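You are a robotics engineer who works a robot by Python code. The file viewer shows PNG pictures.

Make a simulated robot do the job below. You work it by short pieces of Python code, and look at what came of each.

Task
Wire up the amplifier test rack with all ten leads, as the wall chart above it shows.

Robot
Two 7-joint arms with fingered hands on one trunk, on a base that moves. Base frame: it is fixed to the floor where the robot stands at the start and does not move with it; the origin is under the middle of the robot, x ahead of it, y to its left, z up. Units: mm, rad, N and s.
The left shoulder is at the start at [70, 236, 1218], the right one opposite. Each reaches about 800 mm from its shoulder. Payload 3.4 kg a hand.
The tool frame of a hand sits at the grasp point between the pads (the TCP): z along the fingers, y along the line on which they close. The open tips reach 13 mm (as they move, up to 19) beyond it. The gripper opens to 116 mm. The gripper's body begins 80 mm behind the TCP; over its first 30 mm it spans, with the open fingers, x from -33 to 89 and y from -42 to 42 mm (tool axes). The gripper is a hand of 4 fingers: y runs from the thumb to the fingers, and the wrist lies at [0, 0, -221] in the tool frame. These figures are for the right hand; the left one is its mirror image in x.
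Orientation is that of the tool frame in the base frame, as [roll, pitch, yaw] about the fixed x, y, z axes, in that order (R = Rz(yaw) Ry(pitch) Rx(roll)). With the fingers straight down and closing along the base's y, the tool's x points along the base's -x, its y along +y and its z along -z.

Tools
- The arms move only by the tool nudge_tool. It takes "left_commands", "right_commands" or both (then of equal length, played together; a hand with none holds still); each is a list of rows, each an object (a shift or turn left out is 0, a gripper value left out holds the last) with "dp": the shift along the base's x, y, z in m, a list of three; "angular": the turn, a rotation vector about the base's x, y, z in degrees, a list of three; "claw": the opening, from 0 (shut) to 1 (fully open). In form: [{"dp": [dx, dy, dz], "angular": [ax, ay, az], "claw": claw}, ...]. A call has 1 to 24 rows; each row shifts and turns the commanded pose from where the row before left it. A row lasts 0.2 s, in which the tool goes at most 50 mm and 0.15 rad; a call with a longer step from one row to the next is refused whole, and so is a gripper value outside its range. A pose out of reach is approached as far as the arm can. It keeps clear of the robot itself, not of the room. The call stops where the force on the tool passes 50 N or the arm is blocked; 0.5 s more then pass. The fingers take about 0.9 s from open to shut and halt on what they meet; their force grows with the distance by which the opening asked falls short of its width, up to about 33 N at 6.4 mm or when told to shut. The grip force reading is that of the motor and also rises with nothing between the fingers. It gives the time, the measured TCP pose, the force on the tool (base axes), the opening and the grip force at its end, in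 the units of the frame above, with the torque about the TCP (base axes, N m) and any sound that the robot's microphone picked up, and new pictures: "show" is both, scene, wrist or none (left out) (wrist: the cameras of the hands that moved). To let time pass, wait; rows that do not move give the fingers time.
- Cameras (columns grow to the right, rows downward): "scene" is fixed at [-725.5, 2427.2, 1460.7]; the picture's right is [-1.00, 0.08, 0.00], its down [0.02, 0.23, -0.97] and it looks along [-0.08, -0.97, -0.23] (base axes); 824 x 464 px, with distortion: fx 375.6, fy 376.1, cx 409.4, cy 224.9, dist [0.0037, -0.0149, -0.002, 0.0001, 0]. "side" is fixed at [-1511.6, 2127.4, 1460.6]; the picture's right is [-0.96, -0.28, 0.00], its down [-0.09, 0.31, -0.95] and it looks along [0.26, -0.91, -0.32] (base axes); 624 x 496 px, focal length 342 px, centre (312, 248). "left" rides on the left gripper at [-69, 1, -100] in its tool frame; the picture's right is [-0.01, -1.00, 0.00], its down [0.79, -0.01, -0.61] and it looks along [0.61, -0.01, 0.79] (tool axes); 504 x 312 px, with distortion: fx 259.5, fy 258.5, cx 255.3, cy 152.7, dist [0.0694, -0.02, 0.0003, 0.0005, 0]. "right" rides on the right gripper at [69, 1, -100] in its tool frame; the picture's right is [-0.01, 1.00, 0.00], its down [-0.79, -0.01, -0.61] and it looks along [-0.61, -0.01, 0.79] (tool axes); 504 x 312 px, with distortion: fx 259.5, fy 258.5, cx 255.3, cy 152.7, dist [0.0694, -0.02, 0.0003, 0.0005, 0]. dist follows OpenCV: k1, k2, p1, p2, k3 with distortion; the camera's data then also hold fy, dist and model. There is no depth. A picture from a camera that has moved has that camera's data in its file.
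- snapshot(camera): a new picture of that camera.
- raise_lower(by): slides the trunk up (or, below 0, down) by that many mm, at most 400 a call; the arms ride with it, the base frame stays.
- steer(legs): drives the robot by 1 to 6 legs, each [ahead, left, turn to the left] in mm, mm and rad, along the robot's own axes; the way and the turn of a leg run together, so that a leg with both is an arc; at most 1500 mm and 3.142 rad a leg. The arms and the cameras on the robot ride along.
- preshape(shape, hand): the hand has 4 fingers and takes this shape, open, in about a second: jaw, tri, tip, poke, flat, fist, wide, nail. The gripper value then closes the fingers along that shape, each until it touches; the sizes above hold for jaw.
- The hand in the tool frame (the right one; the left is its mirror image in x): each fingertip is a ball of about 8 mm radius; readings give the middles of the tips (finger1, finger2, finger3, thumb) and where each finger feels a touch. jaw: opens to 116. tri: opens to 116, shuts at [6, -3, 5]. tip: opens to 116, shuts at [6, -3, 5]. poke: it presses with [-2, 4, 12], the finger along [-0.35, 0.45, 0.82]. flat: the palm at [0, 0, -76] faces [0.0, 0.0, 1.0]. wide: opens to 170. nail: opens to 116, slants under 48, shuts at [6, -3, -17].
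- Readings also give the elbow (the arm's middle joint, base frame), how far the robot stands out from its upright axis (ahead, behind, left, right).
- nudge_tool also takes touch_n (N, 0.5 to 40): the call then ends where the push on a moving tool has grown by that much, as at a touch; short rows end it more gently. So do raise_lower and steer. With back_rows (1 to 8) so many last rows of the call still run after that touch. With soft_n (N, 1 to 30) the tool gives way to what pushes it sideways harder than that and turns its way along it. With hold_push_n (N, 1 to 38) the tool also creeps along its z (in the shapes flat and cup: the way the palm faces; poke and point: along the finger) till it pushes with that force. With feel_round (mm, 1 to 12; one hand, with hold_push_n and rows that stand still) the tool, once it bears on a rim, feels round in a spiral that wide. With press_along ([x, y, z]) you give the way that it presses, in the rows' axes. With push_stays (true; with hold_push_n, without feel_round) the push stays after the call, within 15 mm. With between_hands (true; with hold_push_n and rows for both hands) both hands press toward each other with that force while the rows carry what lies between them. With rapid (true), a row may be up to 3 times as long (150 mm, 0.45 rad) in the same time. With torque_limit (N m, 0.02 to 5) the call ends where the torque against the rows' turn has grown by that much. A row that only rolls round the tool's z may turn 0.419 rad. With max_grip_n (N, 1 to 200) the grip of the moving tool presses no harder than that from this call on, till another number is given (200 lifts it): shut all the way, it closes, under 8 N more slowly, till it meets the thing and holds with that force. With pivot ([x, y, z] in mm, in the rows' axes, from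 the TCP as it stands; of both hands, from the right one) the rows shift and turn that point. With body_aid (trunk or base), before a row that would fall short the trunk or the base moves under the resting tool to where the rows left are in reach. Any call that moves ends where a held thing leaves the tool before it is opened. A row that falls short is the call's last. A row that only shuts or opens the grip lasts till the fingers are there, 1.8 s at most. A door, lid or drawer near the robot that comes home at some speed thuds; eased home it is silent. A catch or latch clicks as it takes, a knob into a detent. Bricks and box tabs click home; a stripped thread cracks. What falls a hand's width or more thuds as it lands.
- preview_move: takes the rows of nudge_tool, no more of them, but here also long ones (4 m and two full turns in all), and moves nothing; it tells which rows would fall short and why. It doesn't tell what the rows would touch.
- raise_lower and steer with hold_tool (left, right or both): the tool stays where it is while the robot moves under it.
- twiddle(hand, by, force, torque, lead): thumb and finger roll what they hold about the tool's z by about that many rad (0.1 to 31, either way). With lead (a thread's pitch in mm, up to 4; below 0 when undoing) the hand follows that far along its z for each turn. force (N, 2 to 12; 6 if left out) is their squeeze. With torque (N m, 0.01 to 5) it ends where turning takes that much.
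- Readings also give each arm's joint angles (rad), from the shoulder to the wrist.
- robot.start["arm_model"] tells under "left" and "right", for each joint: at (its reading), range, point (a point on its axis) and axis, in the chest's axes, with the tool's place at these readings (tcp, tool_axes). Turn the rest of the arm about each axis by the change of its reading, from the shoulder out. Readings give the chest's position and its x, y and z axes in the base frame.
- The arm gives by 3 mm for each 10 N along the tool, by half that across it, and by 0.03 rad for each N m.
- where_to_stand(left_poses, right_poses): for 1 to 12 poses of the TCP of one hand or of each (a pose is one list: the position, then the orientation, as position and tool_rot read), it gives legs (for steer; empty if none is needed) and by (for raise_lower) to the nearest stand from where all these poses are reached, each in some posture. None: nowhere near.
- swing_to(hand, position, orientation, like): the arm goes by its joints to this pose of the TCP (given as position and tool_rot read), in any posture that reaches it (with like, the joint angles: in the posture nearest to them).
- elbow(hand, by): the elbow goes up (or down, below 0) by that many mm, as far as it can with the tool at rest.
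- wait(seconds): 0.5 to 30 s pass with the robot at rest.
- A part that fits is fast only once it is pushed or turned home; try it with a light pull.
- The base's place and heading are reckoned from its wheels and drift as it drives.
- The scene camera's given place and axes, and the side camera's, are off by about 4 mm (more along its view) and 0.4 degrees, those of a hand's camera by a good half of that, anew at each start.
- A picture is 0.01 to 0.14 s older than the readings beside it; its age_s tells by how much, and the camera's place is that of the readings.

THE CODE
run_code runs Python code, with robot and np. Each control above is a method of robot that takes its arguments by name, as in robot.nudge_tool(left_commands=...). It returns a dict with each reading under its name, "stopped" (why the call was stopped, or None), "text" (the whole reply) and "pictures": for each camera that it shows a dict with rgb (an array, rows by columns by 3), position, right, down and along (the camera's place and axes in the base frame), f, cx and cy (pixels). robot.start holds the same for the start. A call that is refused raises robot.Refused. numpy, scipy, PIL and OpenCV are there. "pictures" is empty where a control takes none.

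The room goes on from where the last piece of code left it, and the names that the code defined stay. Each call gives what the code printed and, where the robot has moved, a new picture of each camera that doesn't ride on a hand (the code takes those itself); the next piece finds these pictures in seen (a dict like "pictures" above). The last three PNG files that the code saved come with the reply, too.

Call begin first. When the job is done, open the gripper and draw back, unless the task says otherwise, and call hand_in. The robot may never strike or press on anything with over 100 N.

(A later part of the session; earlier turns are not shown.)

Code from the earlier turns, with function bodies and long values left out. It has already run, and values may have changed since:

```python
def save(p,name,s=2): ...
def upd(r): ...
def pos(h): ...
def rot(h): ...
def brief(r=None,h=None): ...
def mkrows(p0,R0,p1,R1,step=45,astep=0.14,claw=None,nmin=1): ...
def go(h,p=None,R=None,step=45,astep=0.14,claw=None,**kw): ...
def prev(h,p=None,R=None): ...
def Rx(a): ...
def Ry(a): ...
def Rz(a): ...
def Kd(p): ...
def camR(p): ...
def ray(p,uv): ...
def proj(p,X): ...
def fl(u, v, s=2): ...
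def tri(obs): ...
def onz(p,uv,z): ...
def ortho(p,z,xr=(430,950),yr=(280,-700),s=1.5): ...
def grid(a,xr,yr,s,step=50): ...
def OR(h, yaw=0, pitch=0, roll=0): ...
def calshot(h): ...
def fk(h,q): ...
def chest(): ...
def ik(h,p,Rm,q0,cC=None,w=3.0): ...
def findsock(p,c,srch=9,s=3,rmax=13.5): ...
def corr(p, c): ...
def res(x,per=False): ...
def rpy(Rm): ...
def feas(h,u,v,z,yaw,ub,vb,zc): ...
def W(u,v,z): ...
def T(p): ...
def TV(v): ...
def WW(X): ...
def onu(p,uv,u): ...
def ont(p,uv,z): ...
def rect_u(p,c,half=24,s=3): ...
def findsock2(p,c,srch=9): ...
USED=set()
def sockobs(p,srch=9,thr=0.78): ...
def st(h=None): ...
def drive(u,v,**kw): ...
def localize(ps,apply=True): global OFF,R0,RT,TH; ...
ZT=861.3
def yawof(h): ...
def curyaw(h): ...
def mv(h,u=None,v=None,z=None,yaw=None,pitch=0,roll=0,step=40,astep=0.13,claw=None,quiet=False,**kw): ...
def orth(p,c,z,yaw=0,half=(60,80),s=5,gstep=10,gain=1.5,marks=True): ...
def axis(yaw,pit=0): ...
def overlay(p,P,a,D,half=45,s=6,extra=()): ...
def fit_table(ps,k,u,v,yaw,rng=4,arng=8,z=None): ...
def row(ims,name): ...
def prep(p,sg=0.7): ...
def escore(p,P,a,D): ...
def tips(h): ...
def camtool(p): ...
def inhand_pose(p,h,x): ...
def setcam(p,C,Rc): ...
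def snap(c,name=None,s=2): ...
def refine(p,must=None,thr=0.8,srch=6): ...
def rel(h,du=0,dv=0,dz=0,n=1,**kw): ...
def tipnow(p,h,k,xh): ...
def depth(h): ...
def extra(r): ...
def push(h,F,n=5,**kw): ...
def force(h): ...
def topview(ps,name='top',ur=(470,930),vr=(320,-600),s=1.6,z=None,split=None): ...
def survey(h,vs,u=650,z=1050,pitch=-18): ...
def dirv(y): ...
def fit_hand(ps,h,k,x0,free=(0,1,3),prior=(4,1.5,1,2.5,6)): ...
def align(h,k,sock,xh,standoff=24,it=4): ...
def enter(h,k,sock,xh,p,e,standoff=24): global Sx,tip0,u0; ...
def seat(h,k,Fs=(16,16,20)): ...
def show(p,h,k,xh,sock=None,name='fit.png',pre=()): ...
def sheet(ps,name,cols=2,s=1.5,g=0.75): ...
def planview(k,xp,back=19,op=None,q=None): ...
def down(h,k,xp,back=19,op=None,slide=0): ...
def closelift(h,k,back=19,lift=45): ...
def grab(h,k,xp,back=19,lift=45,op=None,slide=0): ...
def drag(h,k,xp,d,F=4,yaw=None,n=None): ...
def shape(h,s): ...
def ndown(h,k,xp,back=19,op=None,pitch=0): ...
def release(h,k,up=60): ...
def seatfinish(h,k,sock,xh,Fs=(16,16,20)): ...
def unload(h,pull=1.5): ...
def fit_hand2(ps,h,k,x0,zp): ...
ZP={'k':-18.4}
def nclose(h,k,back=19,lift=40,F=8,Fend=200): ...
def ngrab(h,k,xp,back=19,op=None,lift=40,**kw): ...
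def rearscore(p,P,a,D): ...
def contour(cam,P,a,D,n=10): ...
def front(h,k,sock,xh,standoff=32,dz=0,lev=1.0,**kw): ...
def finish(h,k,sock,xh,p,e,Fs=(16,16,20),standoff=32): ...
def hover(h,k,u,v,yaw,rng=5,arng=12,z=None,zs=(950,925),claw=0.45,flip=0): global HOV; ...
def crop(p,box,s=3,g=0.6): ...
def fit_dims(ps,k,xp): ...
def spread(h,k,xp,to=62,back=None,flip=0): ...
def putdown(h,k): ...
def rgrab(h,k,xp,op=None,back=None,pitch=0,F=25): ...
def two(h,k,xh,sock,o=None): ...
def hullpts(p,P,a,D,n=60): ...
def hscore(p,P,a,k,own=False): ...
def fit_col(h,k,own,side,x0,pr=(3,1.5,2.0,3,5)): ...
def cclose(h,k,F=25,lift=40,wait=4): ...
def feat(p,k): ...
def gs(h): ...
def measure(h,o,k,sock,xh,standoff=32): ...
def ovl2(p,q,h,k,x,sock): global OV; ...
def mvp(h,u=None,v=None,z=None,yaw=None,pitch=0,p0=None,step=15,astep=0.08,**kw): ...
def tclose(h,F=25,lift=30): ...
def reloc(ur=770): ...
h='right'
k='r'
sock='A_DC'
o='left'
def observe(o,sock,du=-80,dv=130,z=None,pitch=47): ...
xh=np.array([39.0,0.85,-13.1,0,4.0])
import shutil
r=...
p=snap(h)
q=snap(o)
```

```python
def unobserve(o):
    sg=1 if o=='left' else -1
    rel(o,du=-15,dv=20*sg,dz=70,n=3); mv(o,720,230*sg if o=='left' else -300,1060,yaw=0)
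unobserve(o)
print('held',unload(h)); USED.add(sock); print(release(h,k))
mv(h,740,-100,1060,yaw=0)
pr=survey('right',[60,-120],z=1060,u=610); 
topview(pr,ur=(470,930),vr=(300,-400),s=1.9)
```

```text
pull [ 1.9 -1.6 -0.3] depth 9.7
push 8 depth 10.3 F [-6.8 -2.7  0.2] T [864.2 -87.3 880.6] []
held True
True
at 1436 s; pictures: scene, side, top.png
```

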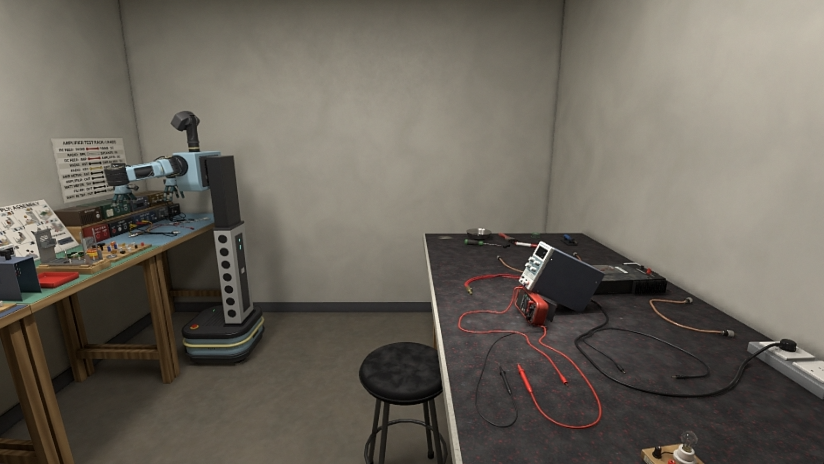

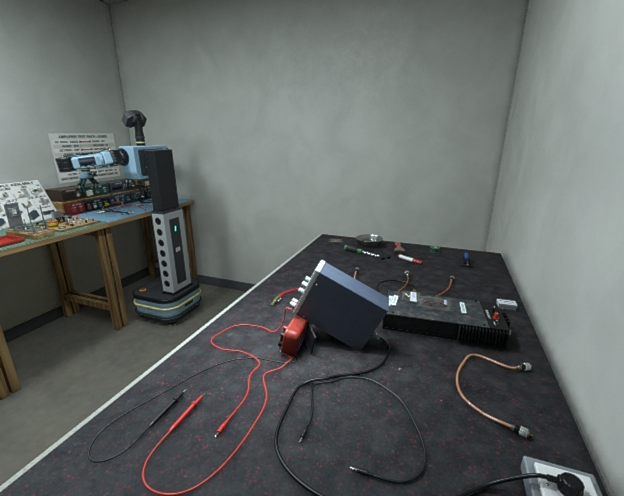

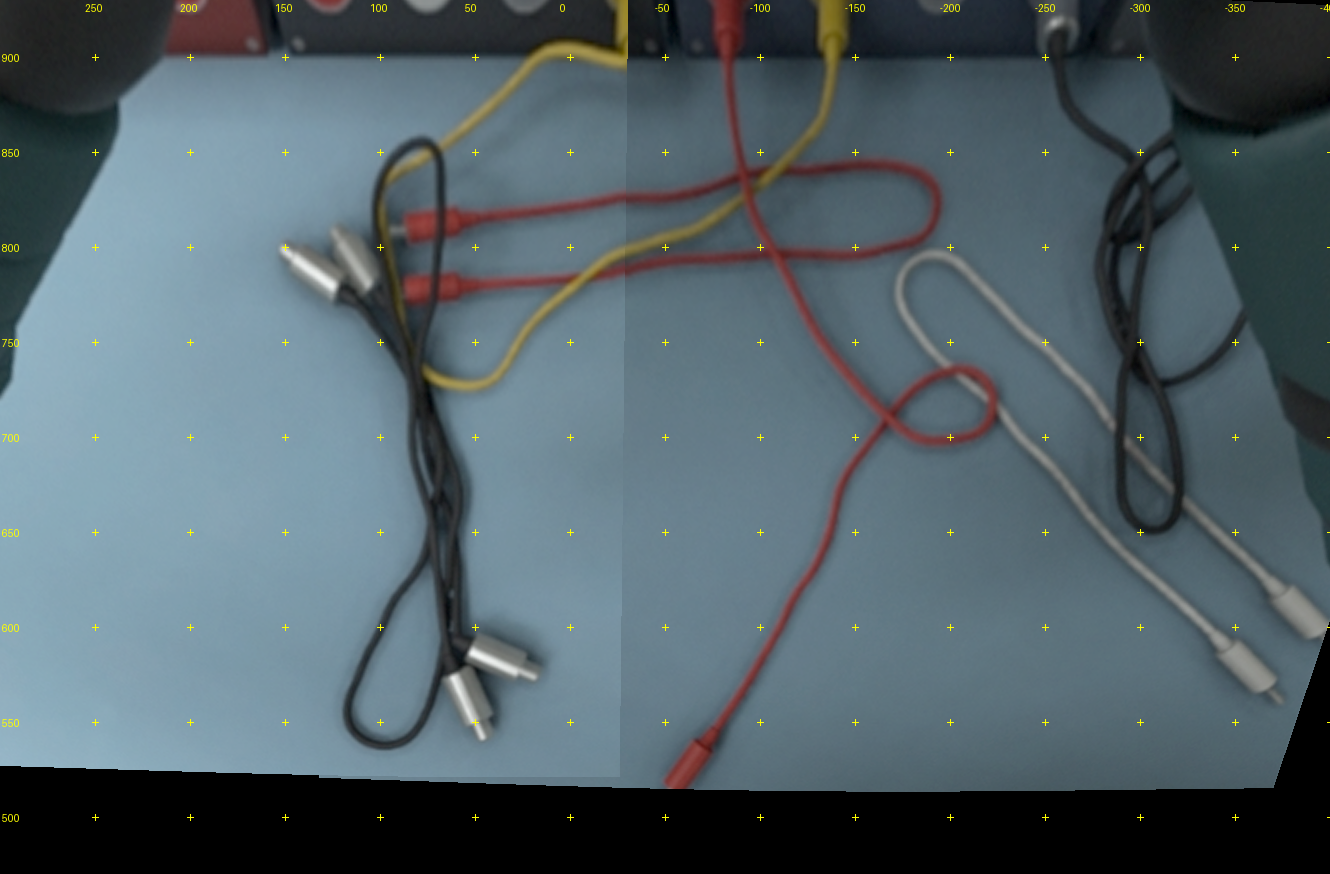

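```python
h='right'; k='k'
shape(h,'jaw')
mv(h,600,-10,1010,yaw=68,claw=0.45)
xp=hover(h,k,584,38,-112,flip=180)
row([HOV[0],HOV[1],planview(k,[xp[0],xp[1],xp[2]+180],back=22.5,op=23.6)],'a.png'); print(xp)
```

```text
plug centre [ 582.7   42.  -111.8] score 2.95
plug centre [ 583.7   42.2 -112.7] score 2.75
[ 583.398   42.134 -112.355]
at 1441 s; pictures: scene, side, a.png
```

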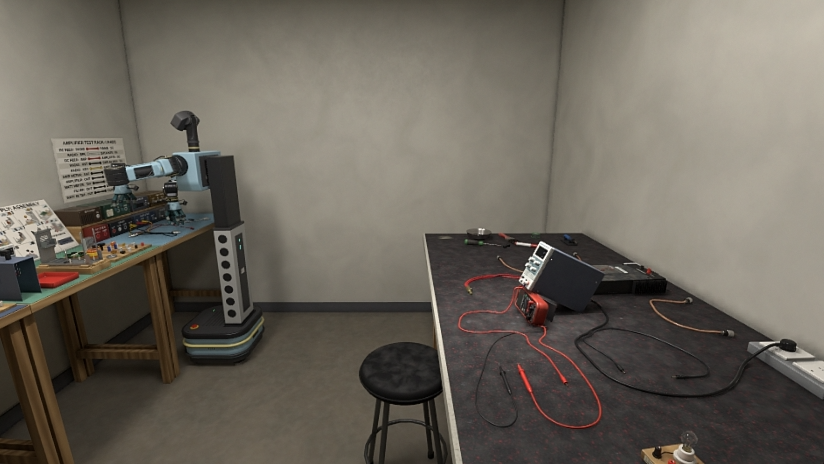

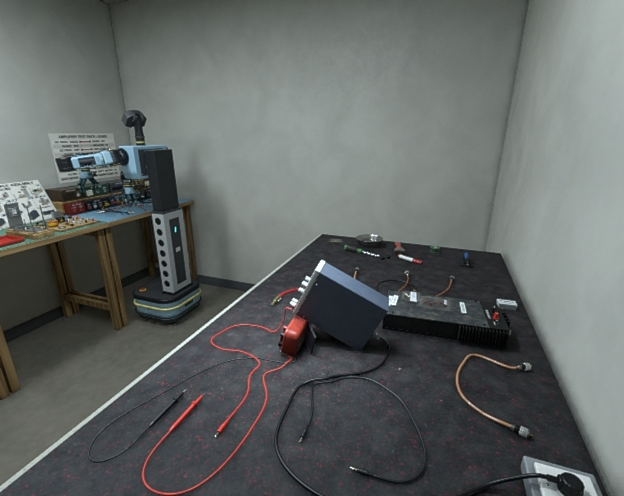

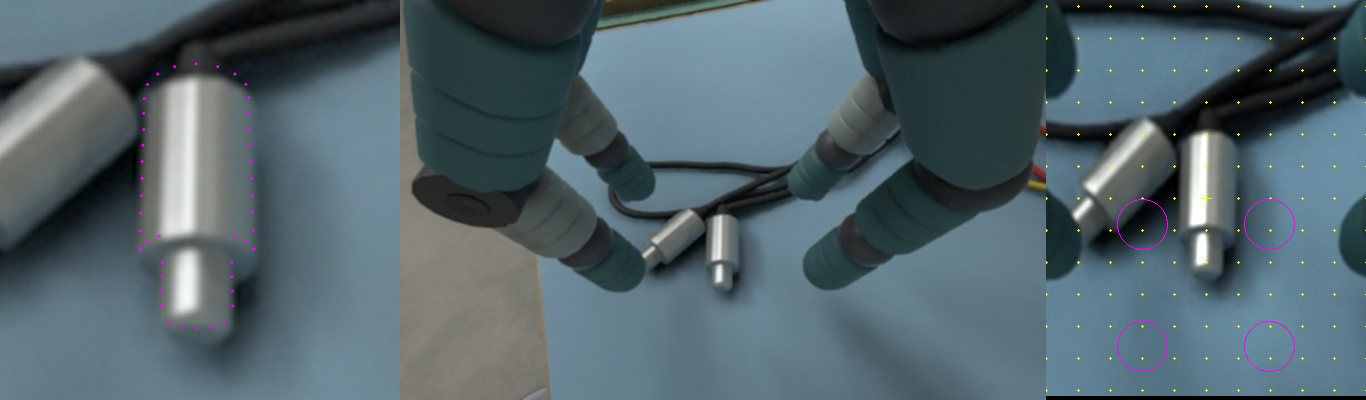

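```python
r=down(h,k,[xp[0],xp[1],xp[2]+180],back=24.5,op=22); p0=snap(h)
z=T(pos(h))[2]
if z<877:
    upd(robot.nudge_tool(right_commands=[{'claw':0}]+[{'dp':[0,0,0]}]*3,max_grip_n=7)); gs(h)
    rel(h,dz=2.5)
    t=T(pos(h))
    mv(h,t[0]-5,t[1]-35,None,yaw=75,step=8,touch_n=4); p1=snap(h)
    mv(h,t[0]+35,t[1]-85,None,yaw=105,step=8,astep=0.06,touch_n=4); gs(h); p2=snap(h)
    sheet([p0,p1,p2],'a.png',cols=3,s=1)
else: sheet([p0],'a.png')
```

```text
down: err [-0.1 -0.8] z 873.3 touch
g 6.9 w 2.0 [[8.1, 5.5], [14.5, 4.3], [-15.9, 4.4], [-5.0, 5.1]] [None, [-17.3, 7.1, 3.7], [-18.8, -8.5, 3.8], None] []
g 7.0 w 1.7 [[6.9, 4.7], [13.5, 5.1], [-14.6, 4.2], [-3.9, 4.4]] [None, [-17.7, 7.4, 4.1], [-19.2, -8.9, 4.3], None] []
at 1455 s; pictures: scene, side, a.png
```

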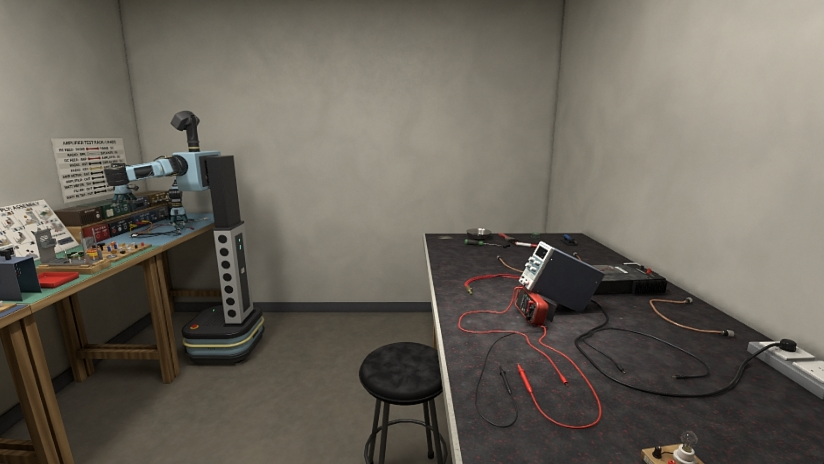

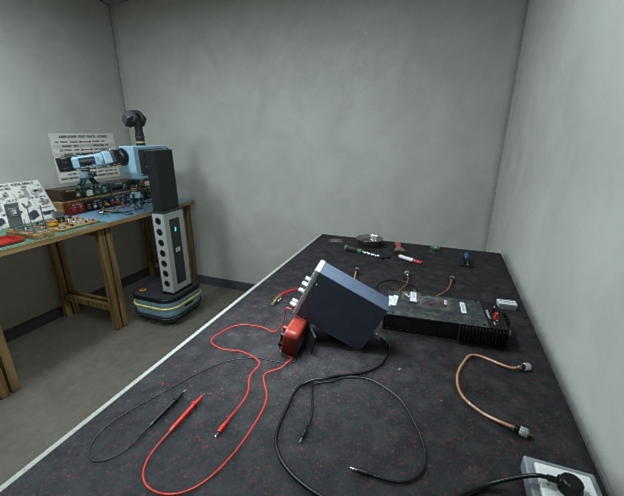

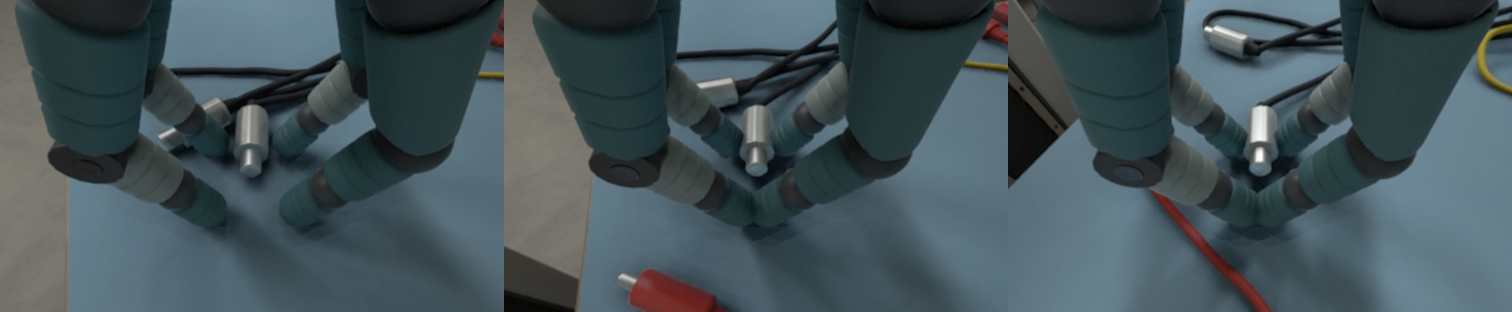

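```python
t=T(pos(h)); c=t[:2]+dirv(105)*19; print(t,c)
c2=c+np.array([5,-8]); t2=c2-dirv(65)*19
mv(h,t2[0],t2[1],None,yaw=65,step=5,astep=0.06,touch_n=4)
rel(h,dz=-2)
upd(robot.nudge_tool(right_commands=[{'claw':25/116}]+[{'dp':[0,0,0]}]*2,max_grip_n=200)); rel(h,dz=60,n=4)
cc=c2+dirv(65)*9
mv(h,cc[0]+10,cc[1]+20,960,yaw=-115,claw=0.45)
xp=hover(h,k,cc[0],cc[1],-115,rng=8)
row([HOV[0],HOV[1],planview(k,xp)],'a.png'); print(xp); st(h)
```

```text
[607.75  -69.039 876.466] [602.833 -50.686]
plug centre [ 609.9  -57.  -115.6] score 3.18
plug centre [ 609.2  -57.2 -115.2] score 3.05
[ 609.444  -57.126 -115.322]
right T [618.4 -35.8 923.5] elb [ 618. -342. 1121.] F [ 0.3  1.1 -0.3] w 51.8 g 0.1 q [ 0.8   0.47 -1.49  2.19  0.84 -1.72  2.09]
t 1469.8 stop None chest z 1296.4
at 1470 s; pictures: scene, side, a.png
```

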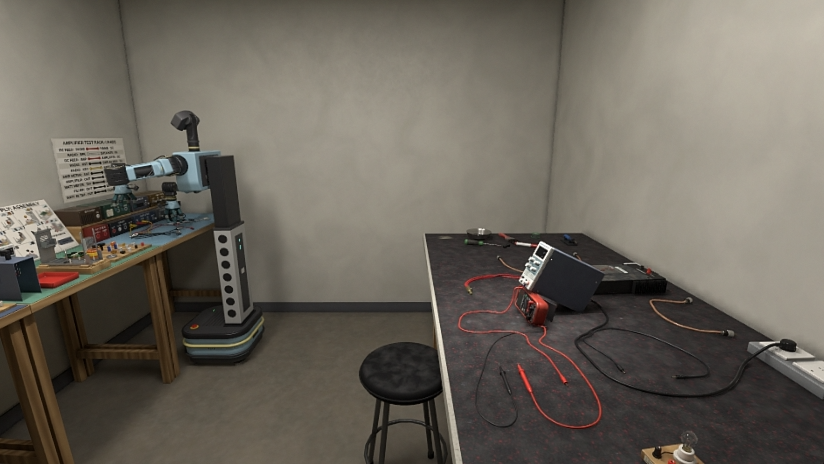

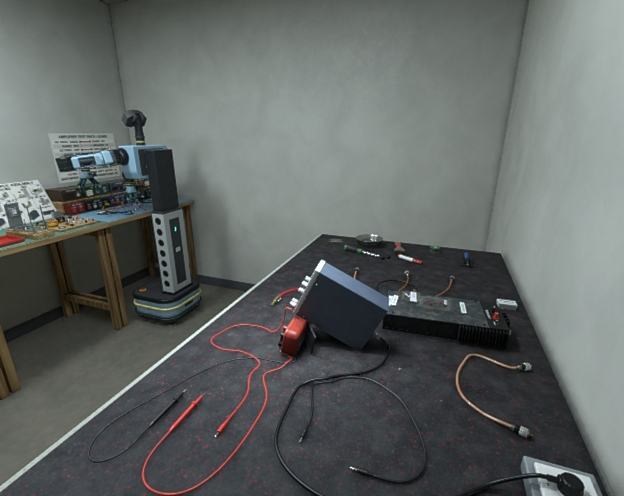

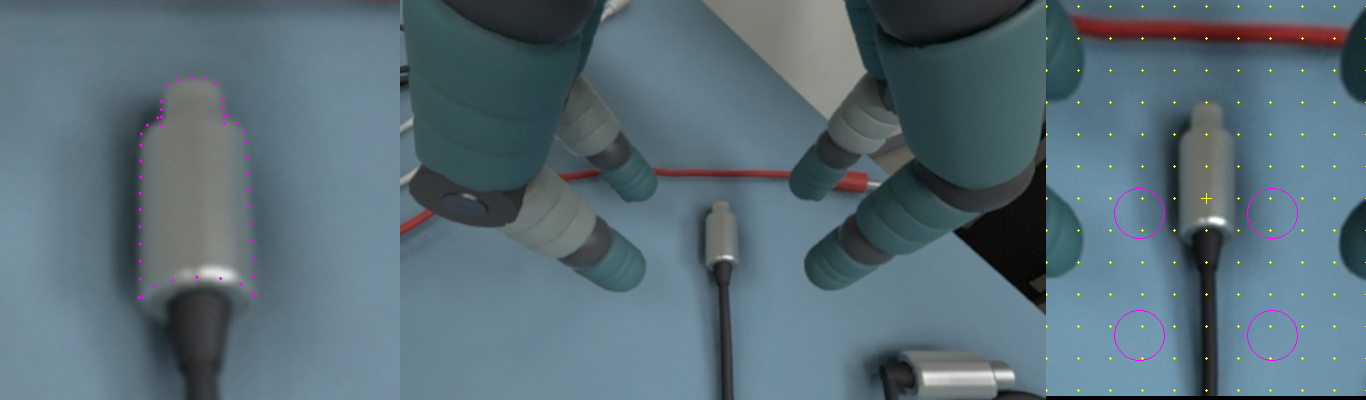

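```python
xh,q=ngrab(h,k,xp); gs(h); p0=snap(h)
mvp(h,630,-180,905,yaw=-100,touch_n=4); gs(h); p1=snap(h)
mvp(h,650,-310,910,yaw=-85,touch_n=4); gs(h); p2=snap(h)
mv('left',700,120,1060,yaw=0,claw=1); p3=snap('left')
sheet([p0,p1,p2,p3],'a.png')
```

```text
ndown: err [-0.8  0.1] z 851.5 touch
tips [[19.8, 20.8, -18.3], [-19.0, 20.8, -18.0], [-18.8, -21.4, -17.4], [18.8, -20.7, -16.7]] [('right_touch', [[18.4, 18.5, -8.2], None, None, [20.0, -20.4, -8.1]])]
tips [[18.4, 9.3, -16.6], [-18.3, 14.7, -17.4], [-18.7, -13.1, -17.4], [18.4, -7.9, -17.0]] [('right_touch', [None, [-18.5, 7.7, -18.0], [-18.7, -8.7, -18.4], [18.9, -5.0, -7.6]])]
tips [[18.5, 5.9, -18.8], [-18.5, 13.4, -18.5], [-18.3, -11.7, -19.3], [19.1, -5.4, -19.1]] [('right_touch', [None, [-17.7, 8.0, -18.8], [-19.3, -7.3, -19.0], None])]
in hand [ 37.6   0.1 -17.5  -2.5  -2.8] score 7.1
g 33.1 w 3.4 [[5.9, -18.8], [13.4, -18.5], [-11.7, -19.3], [-5.4, -19.1]] [None, [-17.7, 8.0, -18.8], [-19.3, -7.3, -19.0], None] []
g 33.0 w 3.4 [[5.9, -18.8], [13.4, -18.5], [-11.7, -19.3], [-5.4, -19.1]] [None, [-18.6, 8.9, -19.7], [-19.4, -8.2, -18.7], None] []
g 32.9 w 3.4 [[5.9, -18.8], [13.4, -18.5], [-11.7, -19.3], [-5.4, -19.1]] [None, [-18.3, 7.7, -18.2], [-18.5, -8.4, -18.0], None] []
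at 1498 s; pictures: scene, side, a.png
```

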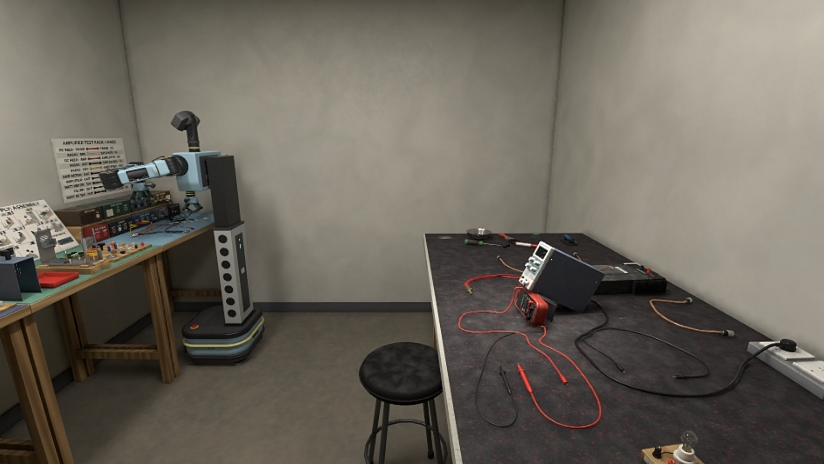

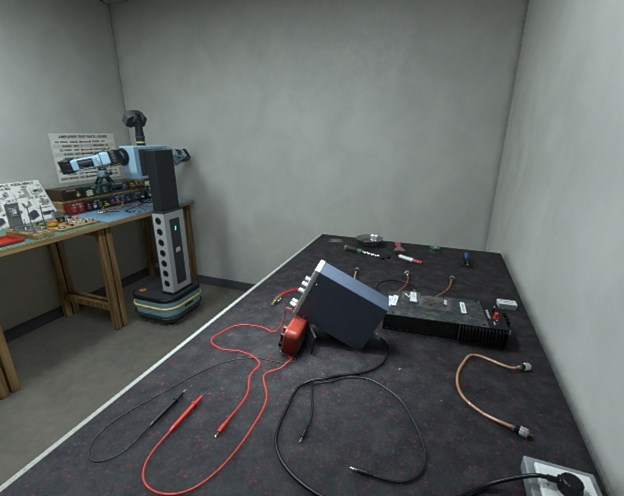

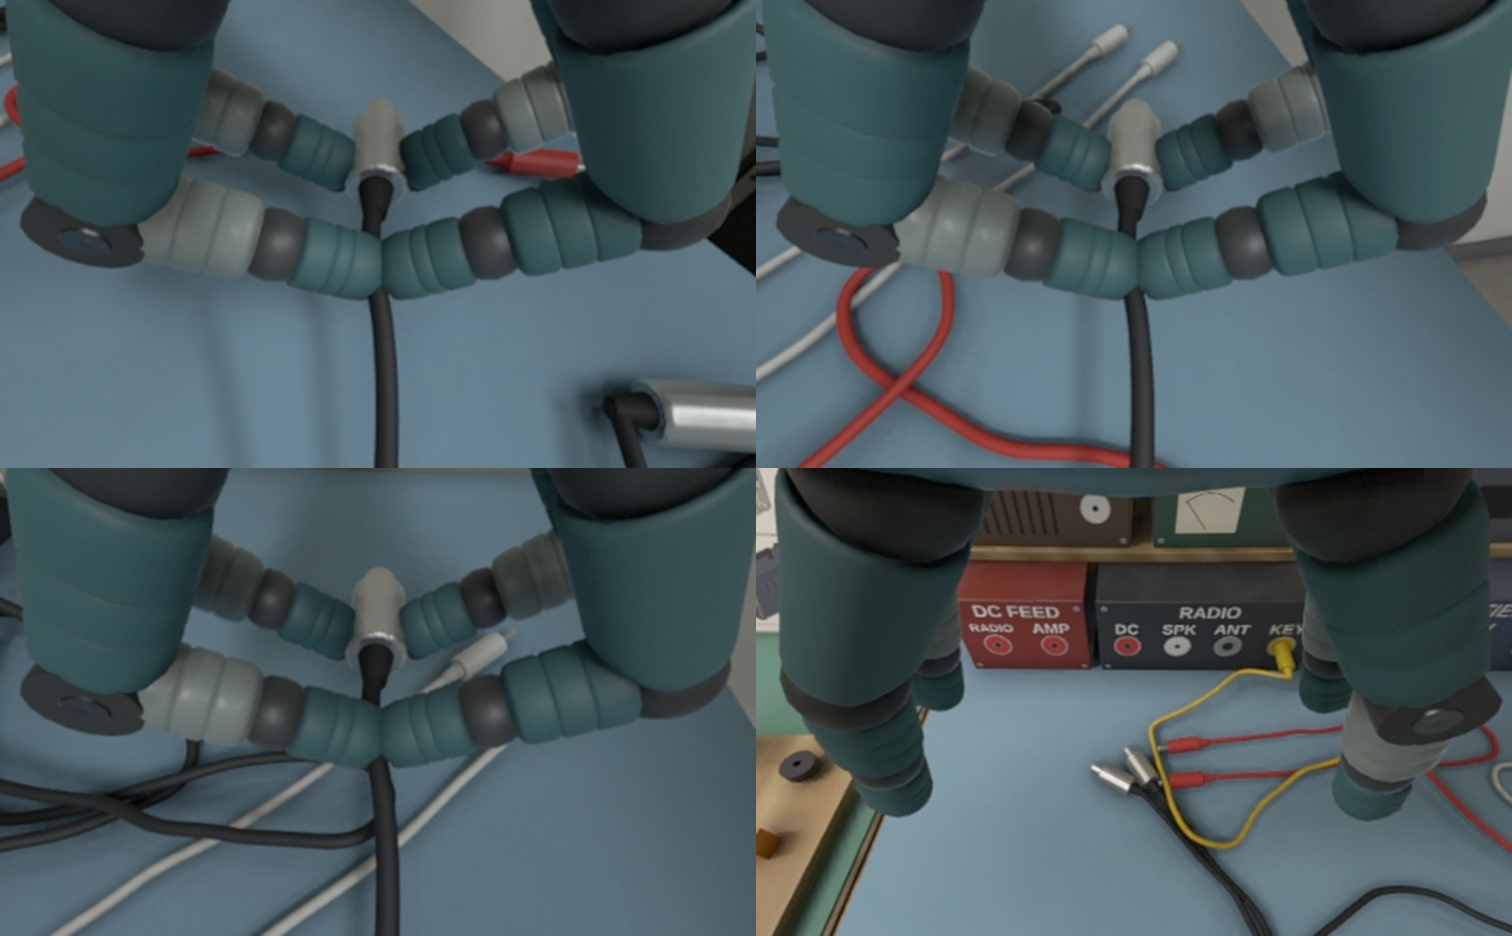

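```python
mv('left',720,230,1060,yaw=0)
sock='A_IN'
mvp(h,770,-200,920,yaw=0,touch_n=4); gs(h)
q0=snap(h); q1=snap(h); xh=fit_hand2([q0,q1],h,k,xh[0],ZP.get(k,-17))
front(h,k,sock,xh,touch_n=3)
p,e=align(h,k,sock,xh,standoff=32); show(p,h,k,xh,sock); print(ZP)
```

```text
g 32.7 w 3.4 [[5.9, -18.8], [13.4, -18.5], [-11.7, -19.3], [-5.4, -19.1]] [None, [-17.8, 8.6, -18.7], [-18.8, -7.4, -19.4], None] []
in hand [ 33.1   0.3 -19.7  -1.4   5.3] score 4.46
align [ 0.  -0.5 -2.5] axis [0.3 0.2] 1 | align [-0.3 -0.4  0.3] axis [0.2 0.2] 1 | 
{'k': -18.4}
at 1511 s; pictures: scene, side, fit.png
```

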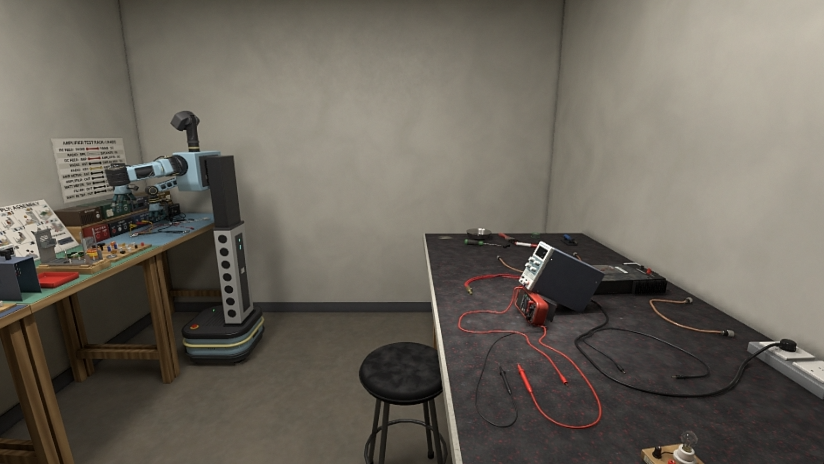

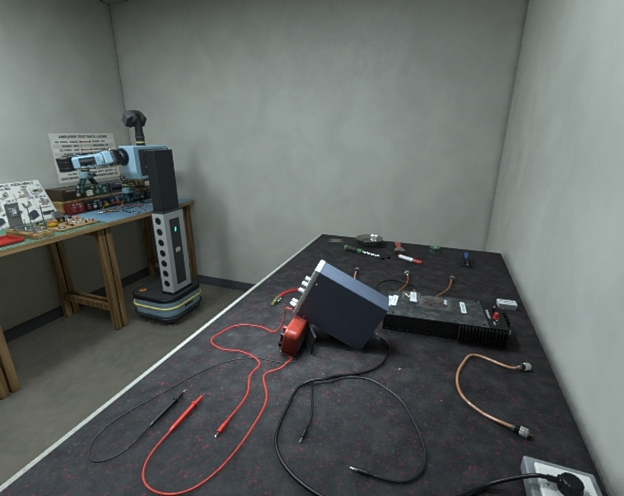

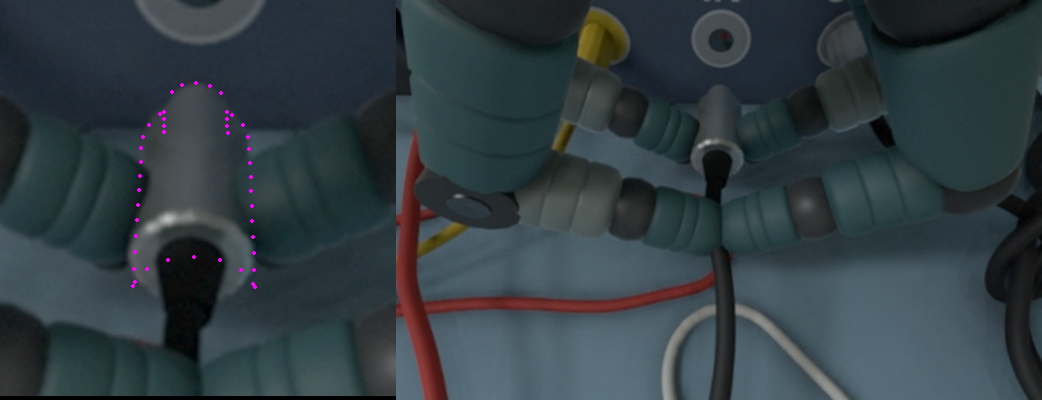

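```python
xh=np.array([37.6,0.1,-17.5,-2.5,-2.8])
front(h,k,sock,xh,touch_n=3)
p,e=align(h,k,sock,xh,standoff=32)
o='left'; observe(o,sock,dv=160,z=950,pitch=47)
p,s1=refine(snap(h),sock); q,s2=refine(snap(o),thr=0.72); print(s1,s2)
ovl2(p,q,h,k,xh,sock)
```

```text
align [ 0.3 -1.3 -1.4] axis [ 0.2 -0.2] 1 | align [0.1 0.6 0.1] axis [ 0.2 -0.4] 1 | align [0.1 0.7 0.1] axis [ 0.2 -0.4] 1 | align [-0.1 -0.4  0.1] axis [ 0.2 -0.3] 1 | 
left T [821.9 -29.7 951. ] elb [ 620.  359. 1146.] F [-0.2  0.1 -0.1] w 80.6 g 0.2 q [ 0.87  0.58 -1.25  1.59  1.6  -0.88 -2.46]
t 1521.2 stop None chest z 1293.3
refine: not seen None []
['A_IN'] []
at 1521 s; pictures: scene, side, a.png
```

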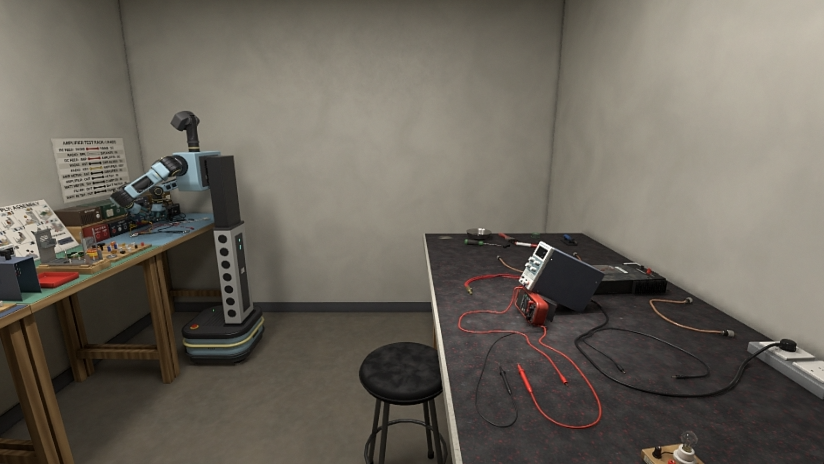

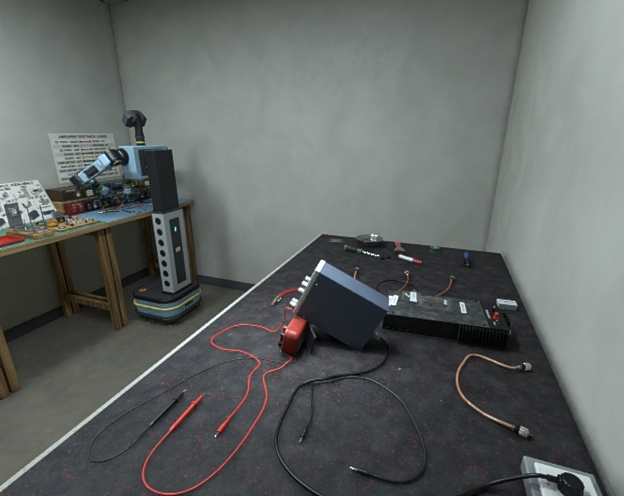

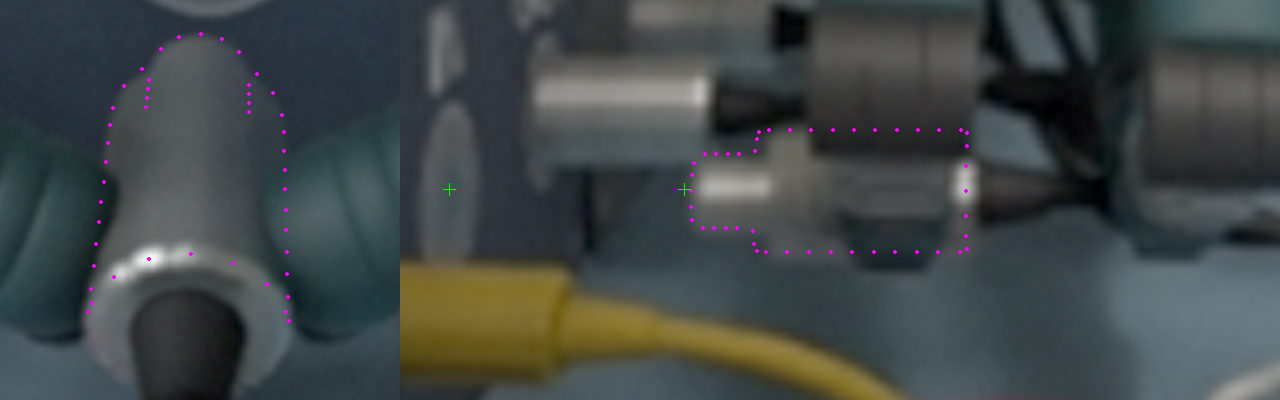

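```python
unobserve(o)
p,e=align(h,k,sock,xh,standoff=32)
ok=finish(h,k,sock,xh,p,e)
if ok:
    mv(h,740,-100,1060,yaw=0)
    pr=survey('right',[60,-120],z=1060,u=610); 
    topview(pr,ur=(470,930),vr=(300,-400),s=1.9)
```

```text
align [ 0.6 -0.7 -0.4] axis [ 0.2 -0.3] 1 | align [-0.1  0.1  0.1] axis [ 0.2 -0.3] 1 | 
first touch depth 5.9 True []
push 16 depth 13.5 F [-9.7 -1.3  0.4] T [ 869.2 -190.7  877.8] ['heard: snap']
push 14 depth 13.4 F [-14.1  -1.5   0.5] T [ 869.1 -190.7  877.8] []
pull [ 2.  -1.  -0.9] depth 13.2
push 8 depth 13.8 F [-7.2 -1.3 -0.5] T [ 869.6 -191.3  877.3] []
A_IN done True
at 1554 s; pictures: scene, side, top.png
```

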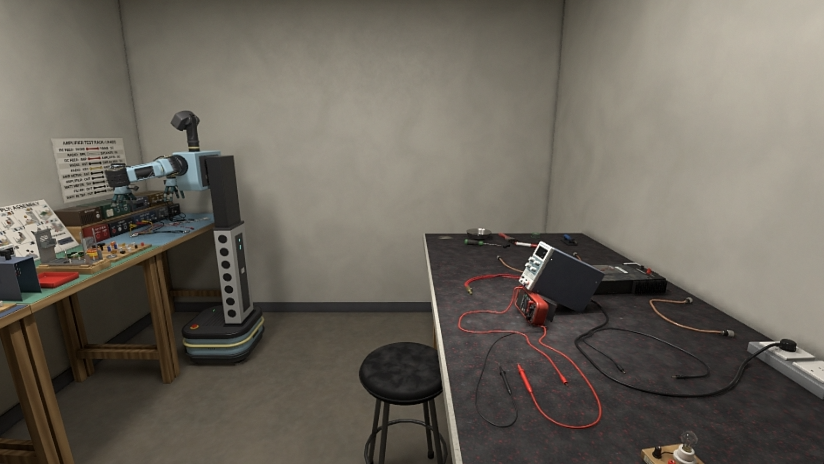

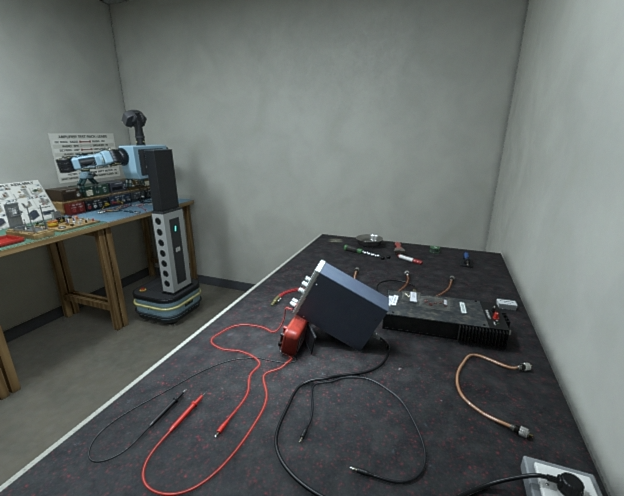

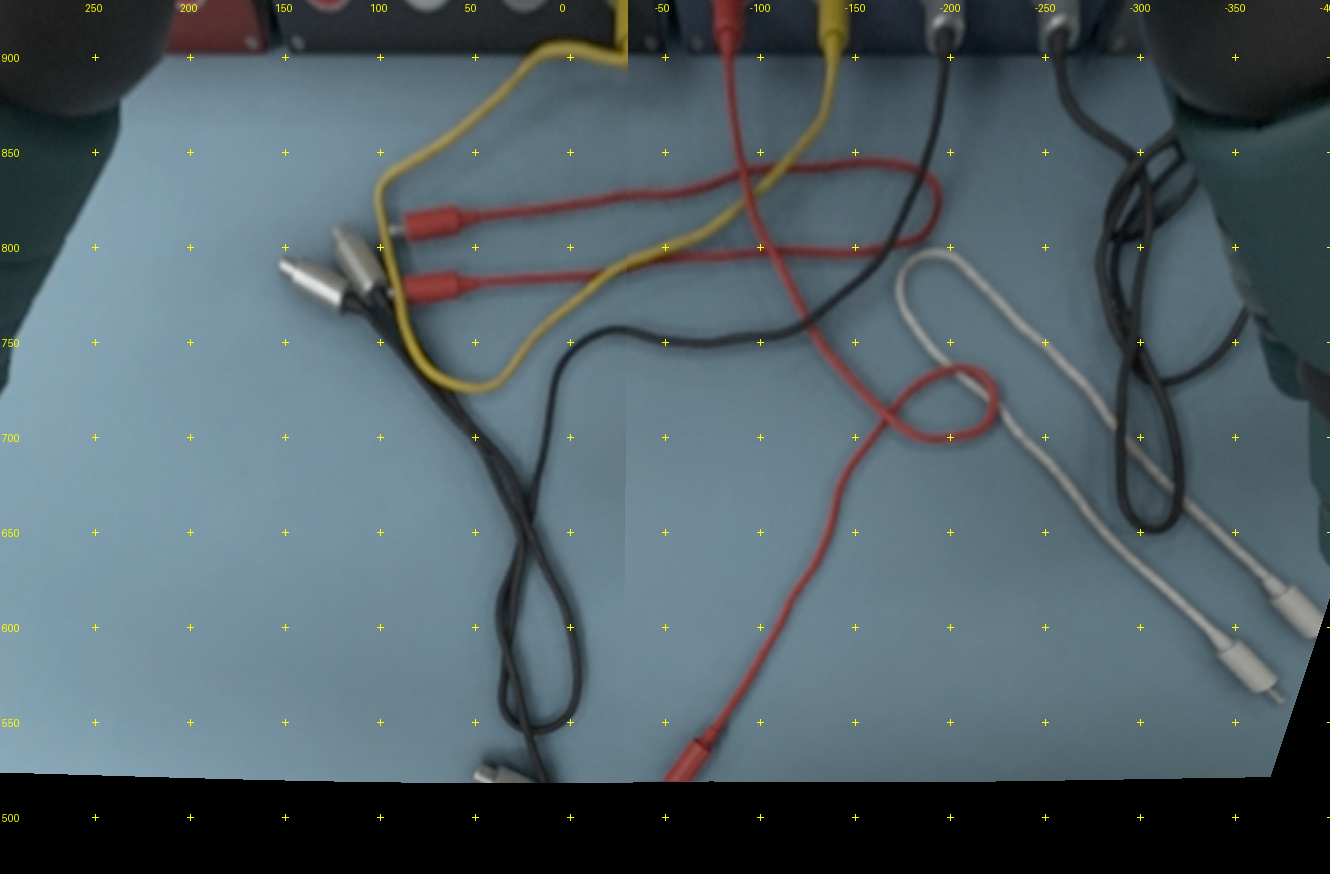

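```python
mv(h,580,10,1010,yaw=60,claw=0.8); st(h); p0=snap(h)
mv(h,540,10,980,yaw=70,claw=0.8); st(h); p1=snap(h)
row([orth(p1,(540,20),ZT+6,0,half=(70,70),s=4.5,gain=1.4),orth(p0,(630,20),ZT+4,0,half=(70,70),s=4.5,gain=1.6)],'a.png'); sheet([p0,p1],'b.png')
```

```text
right T [ 581.2   11.4 1010.3] elb [ 688. -269. 1205.] F [ 0.5  0.4 -0.5] w 92.0 g 0.1 q [ 1.22  0.21 -1.61  2.26  1.23 -1.7  -0.59]
t 1556.7 stop None chest z 1296.7
right T [539.4  11.  979.8] elb [ 682. -258. 1187.] F [ 0.2 -0.1  0. ] w 92.0 g 0.0 q [ 1.18  0.17 -1.74  2.31  1.12 -1.66 -0.64]
t 1557.7 stop None chest z 1296.7
at 1558 s; pictures: scene, side, a.png, b.png
```

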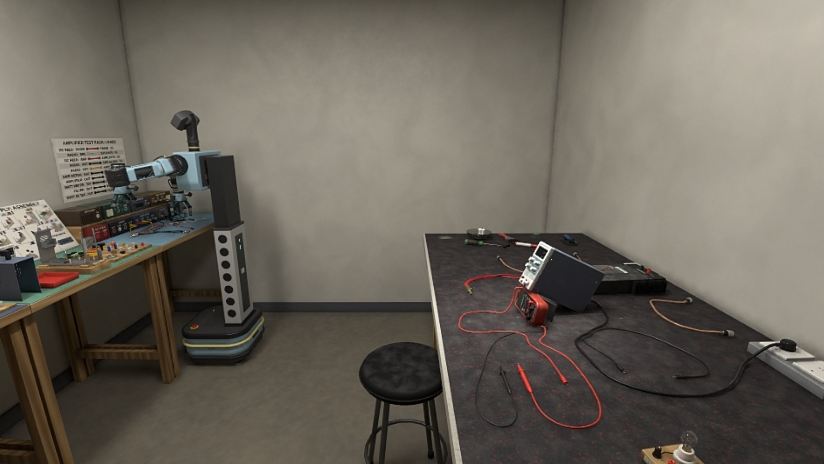

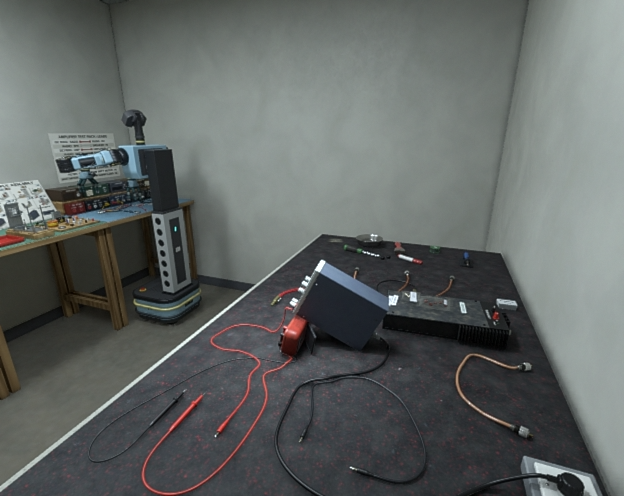

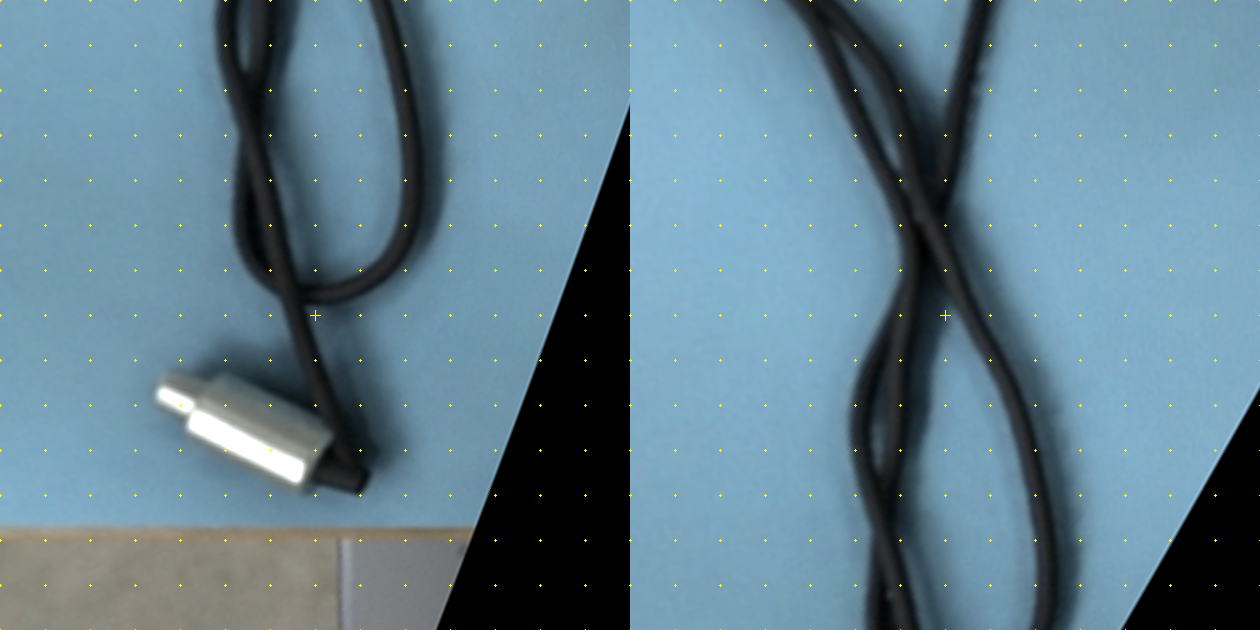

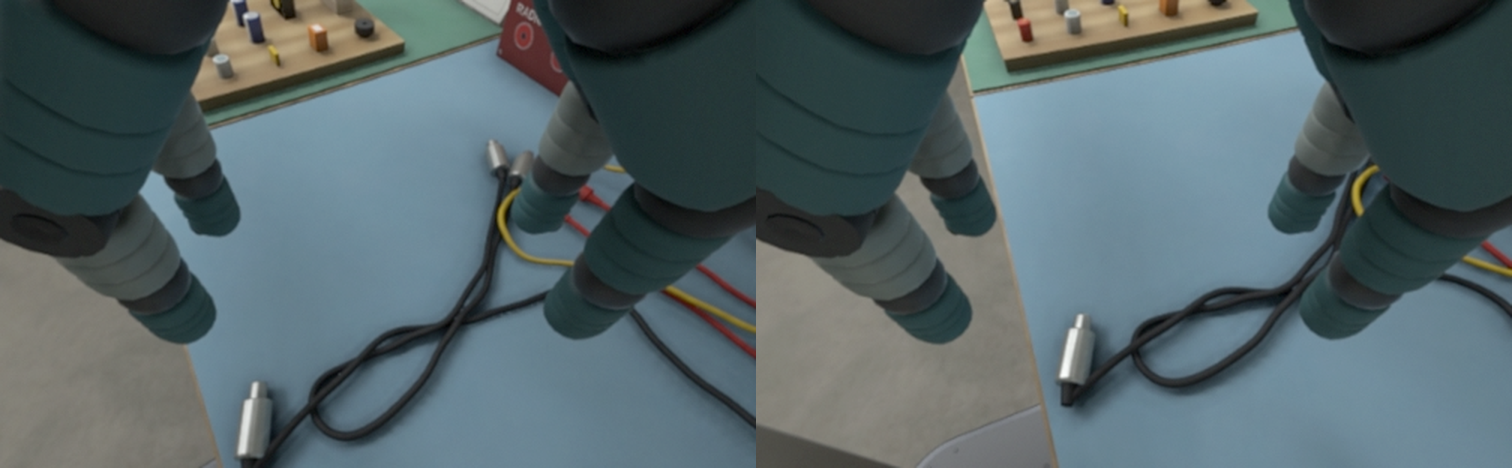

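```python
shape(h,'jaw')
mv(h,570,40,990,yaw=-30,claw=0.45); mv(h,540,50,960,yaw=-115); st(h)
xp=hover(h,k,514,32,65,flip=-180)
row([HOV[0],HOV[1],planview(k,[xp[0],xp[1],xp[2]-180],back=24,op=22)],'a.png'); print(xp); st(h)
```

```text
right T [539.   49.8 958.1] elb [ 657. -231. 1141.] F [-0.2 -0.4  0.3] w 52.1 g 0.0 q [ 0.98  0.06 -1.69  2.13  0.99 -1.76  2.49]
t 1564.1 stop None chest z 1296.6
OFF TARGET right 9.0 [527.  52. 958.] [ 0.97  0.04 -1.71  2.14  0.97 -1.76  2.52]
plug centre [511.5  25.4  64.6] score 3.2
OFF TARGET right 34.0 [527.  52. 958.] [ 0.96  0.04 -1.71  2.14  0.97 -1.76  2.52]
plug centre [511.6  25.4  65.2] score 3.28
[511.585  25.411  65.021]
right T [527.2  51.8 958.1] elb [ 655. -223. 1138.] F [ 0.1 -0.2  0.3] w 52.1 g 0.1 q [ 0.96  0.04 -1.71  2.14  0.97 -1.76  2.52]
t 1565.6 stop None chest z 1296.6
at 1566 s; pictures: scene, side, a.png
```

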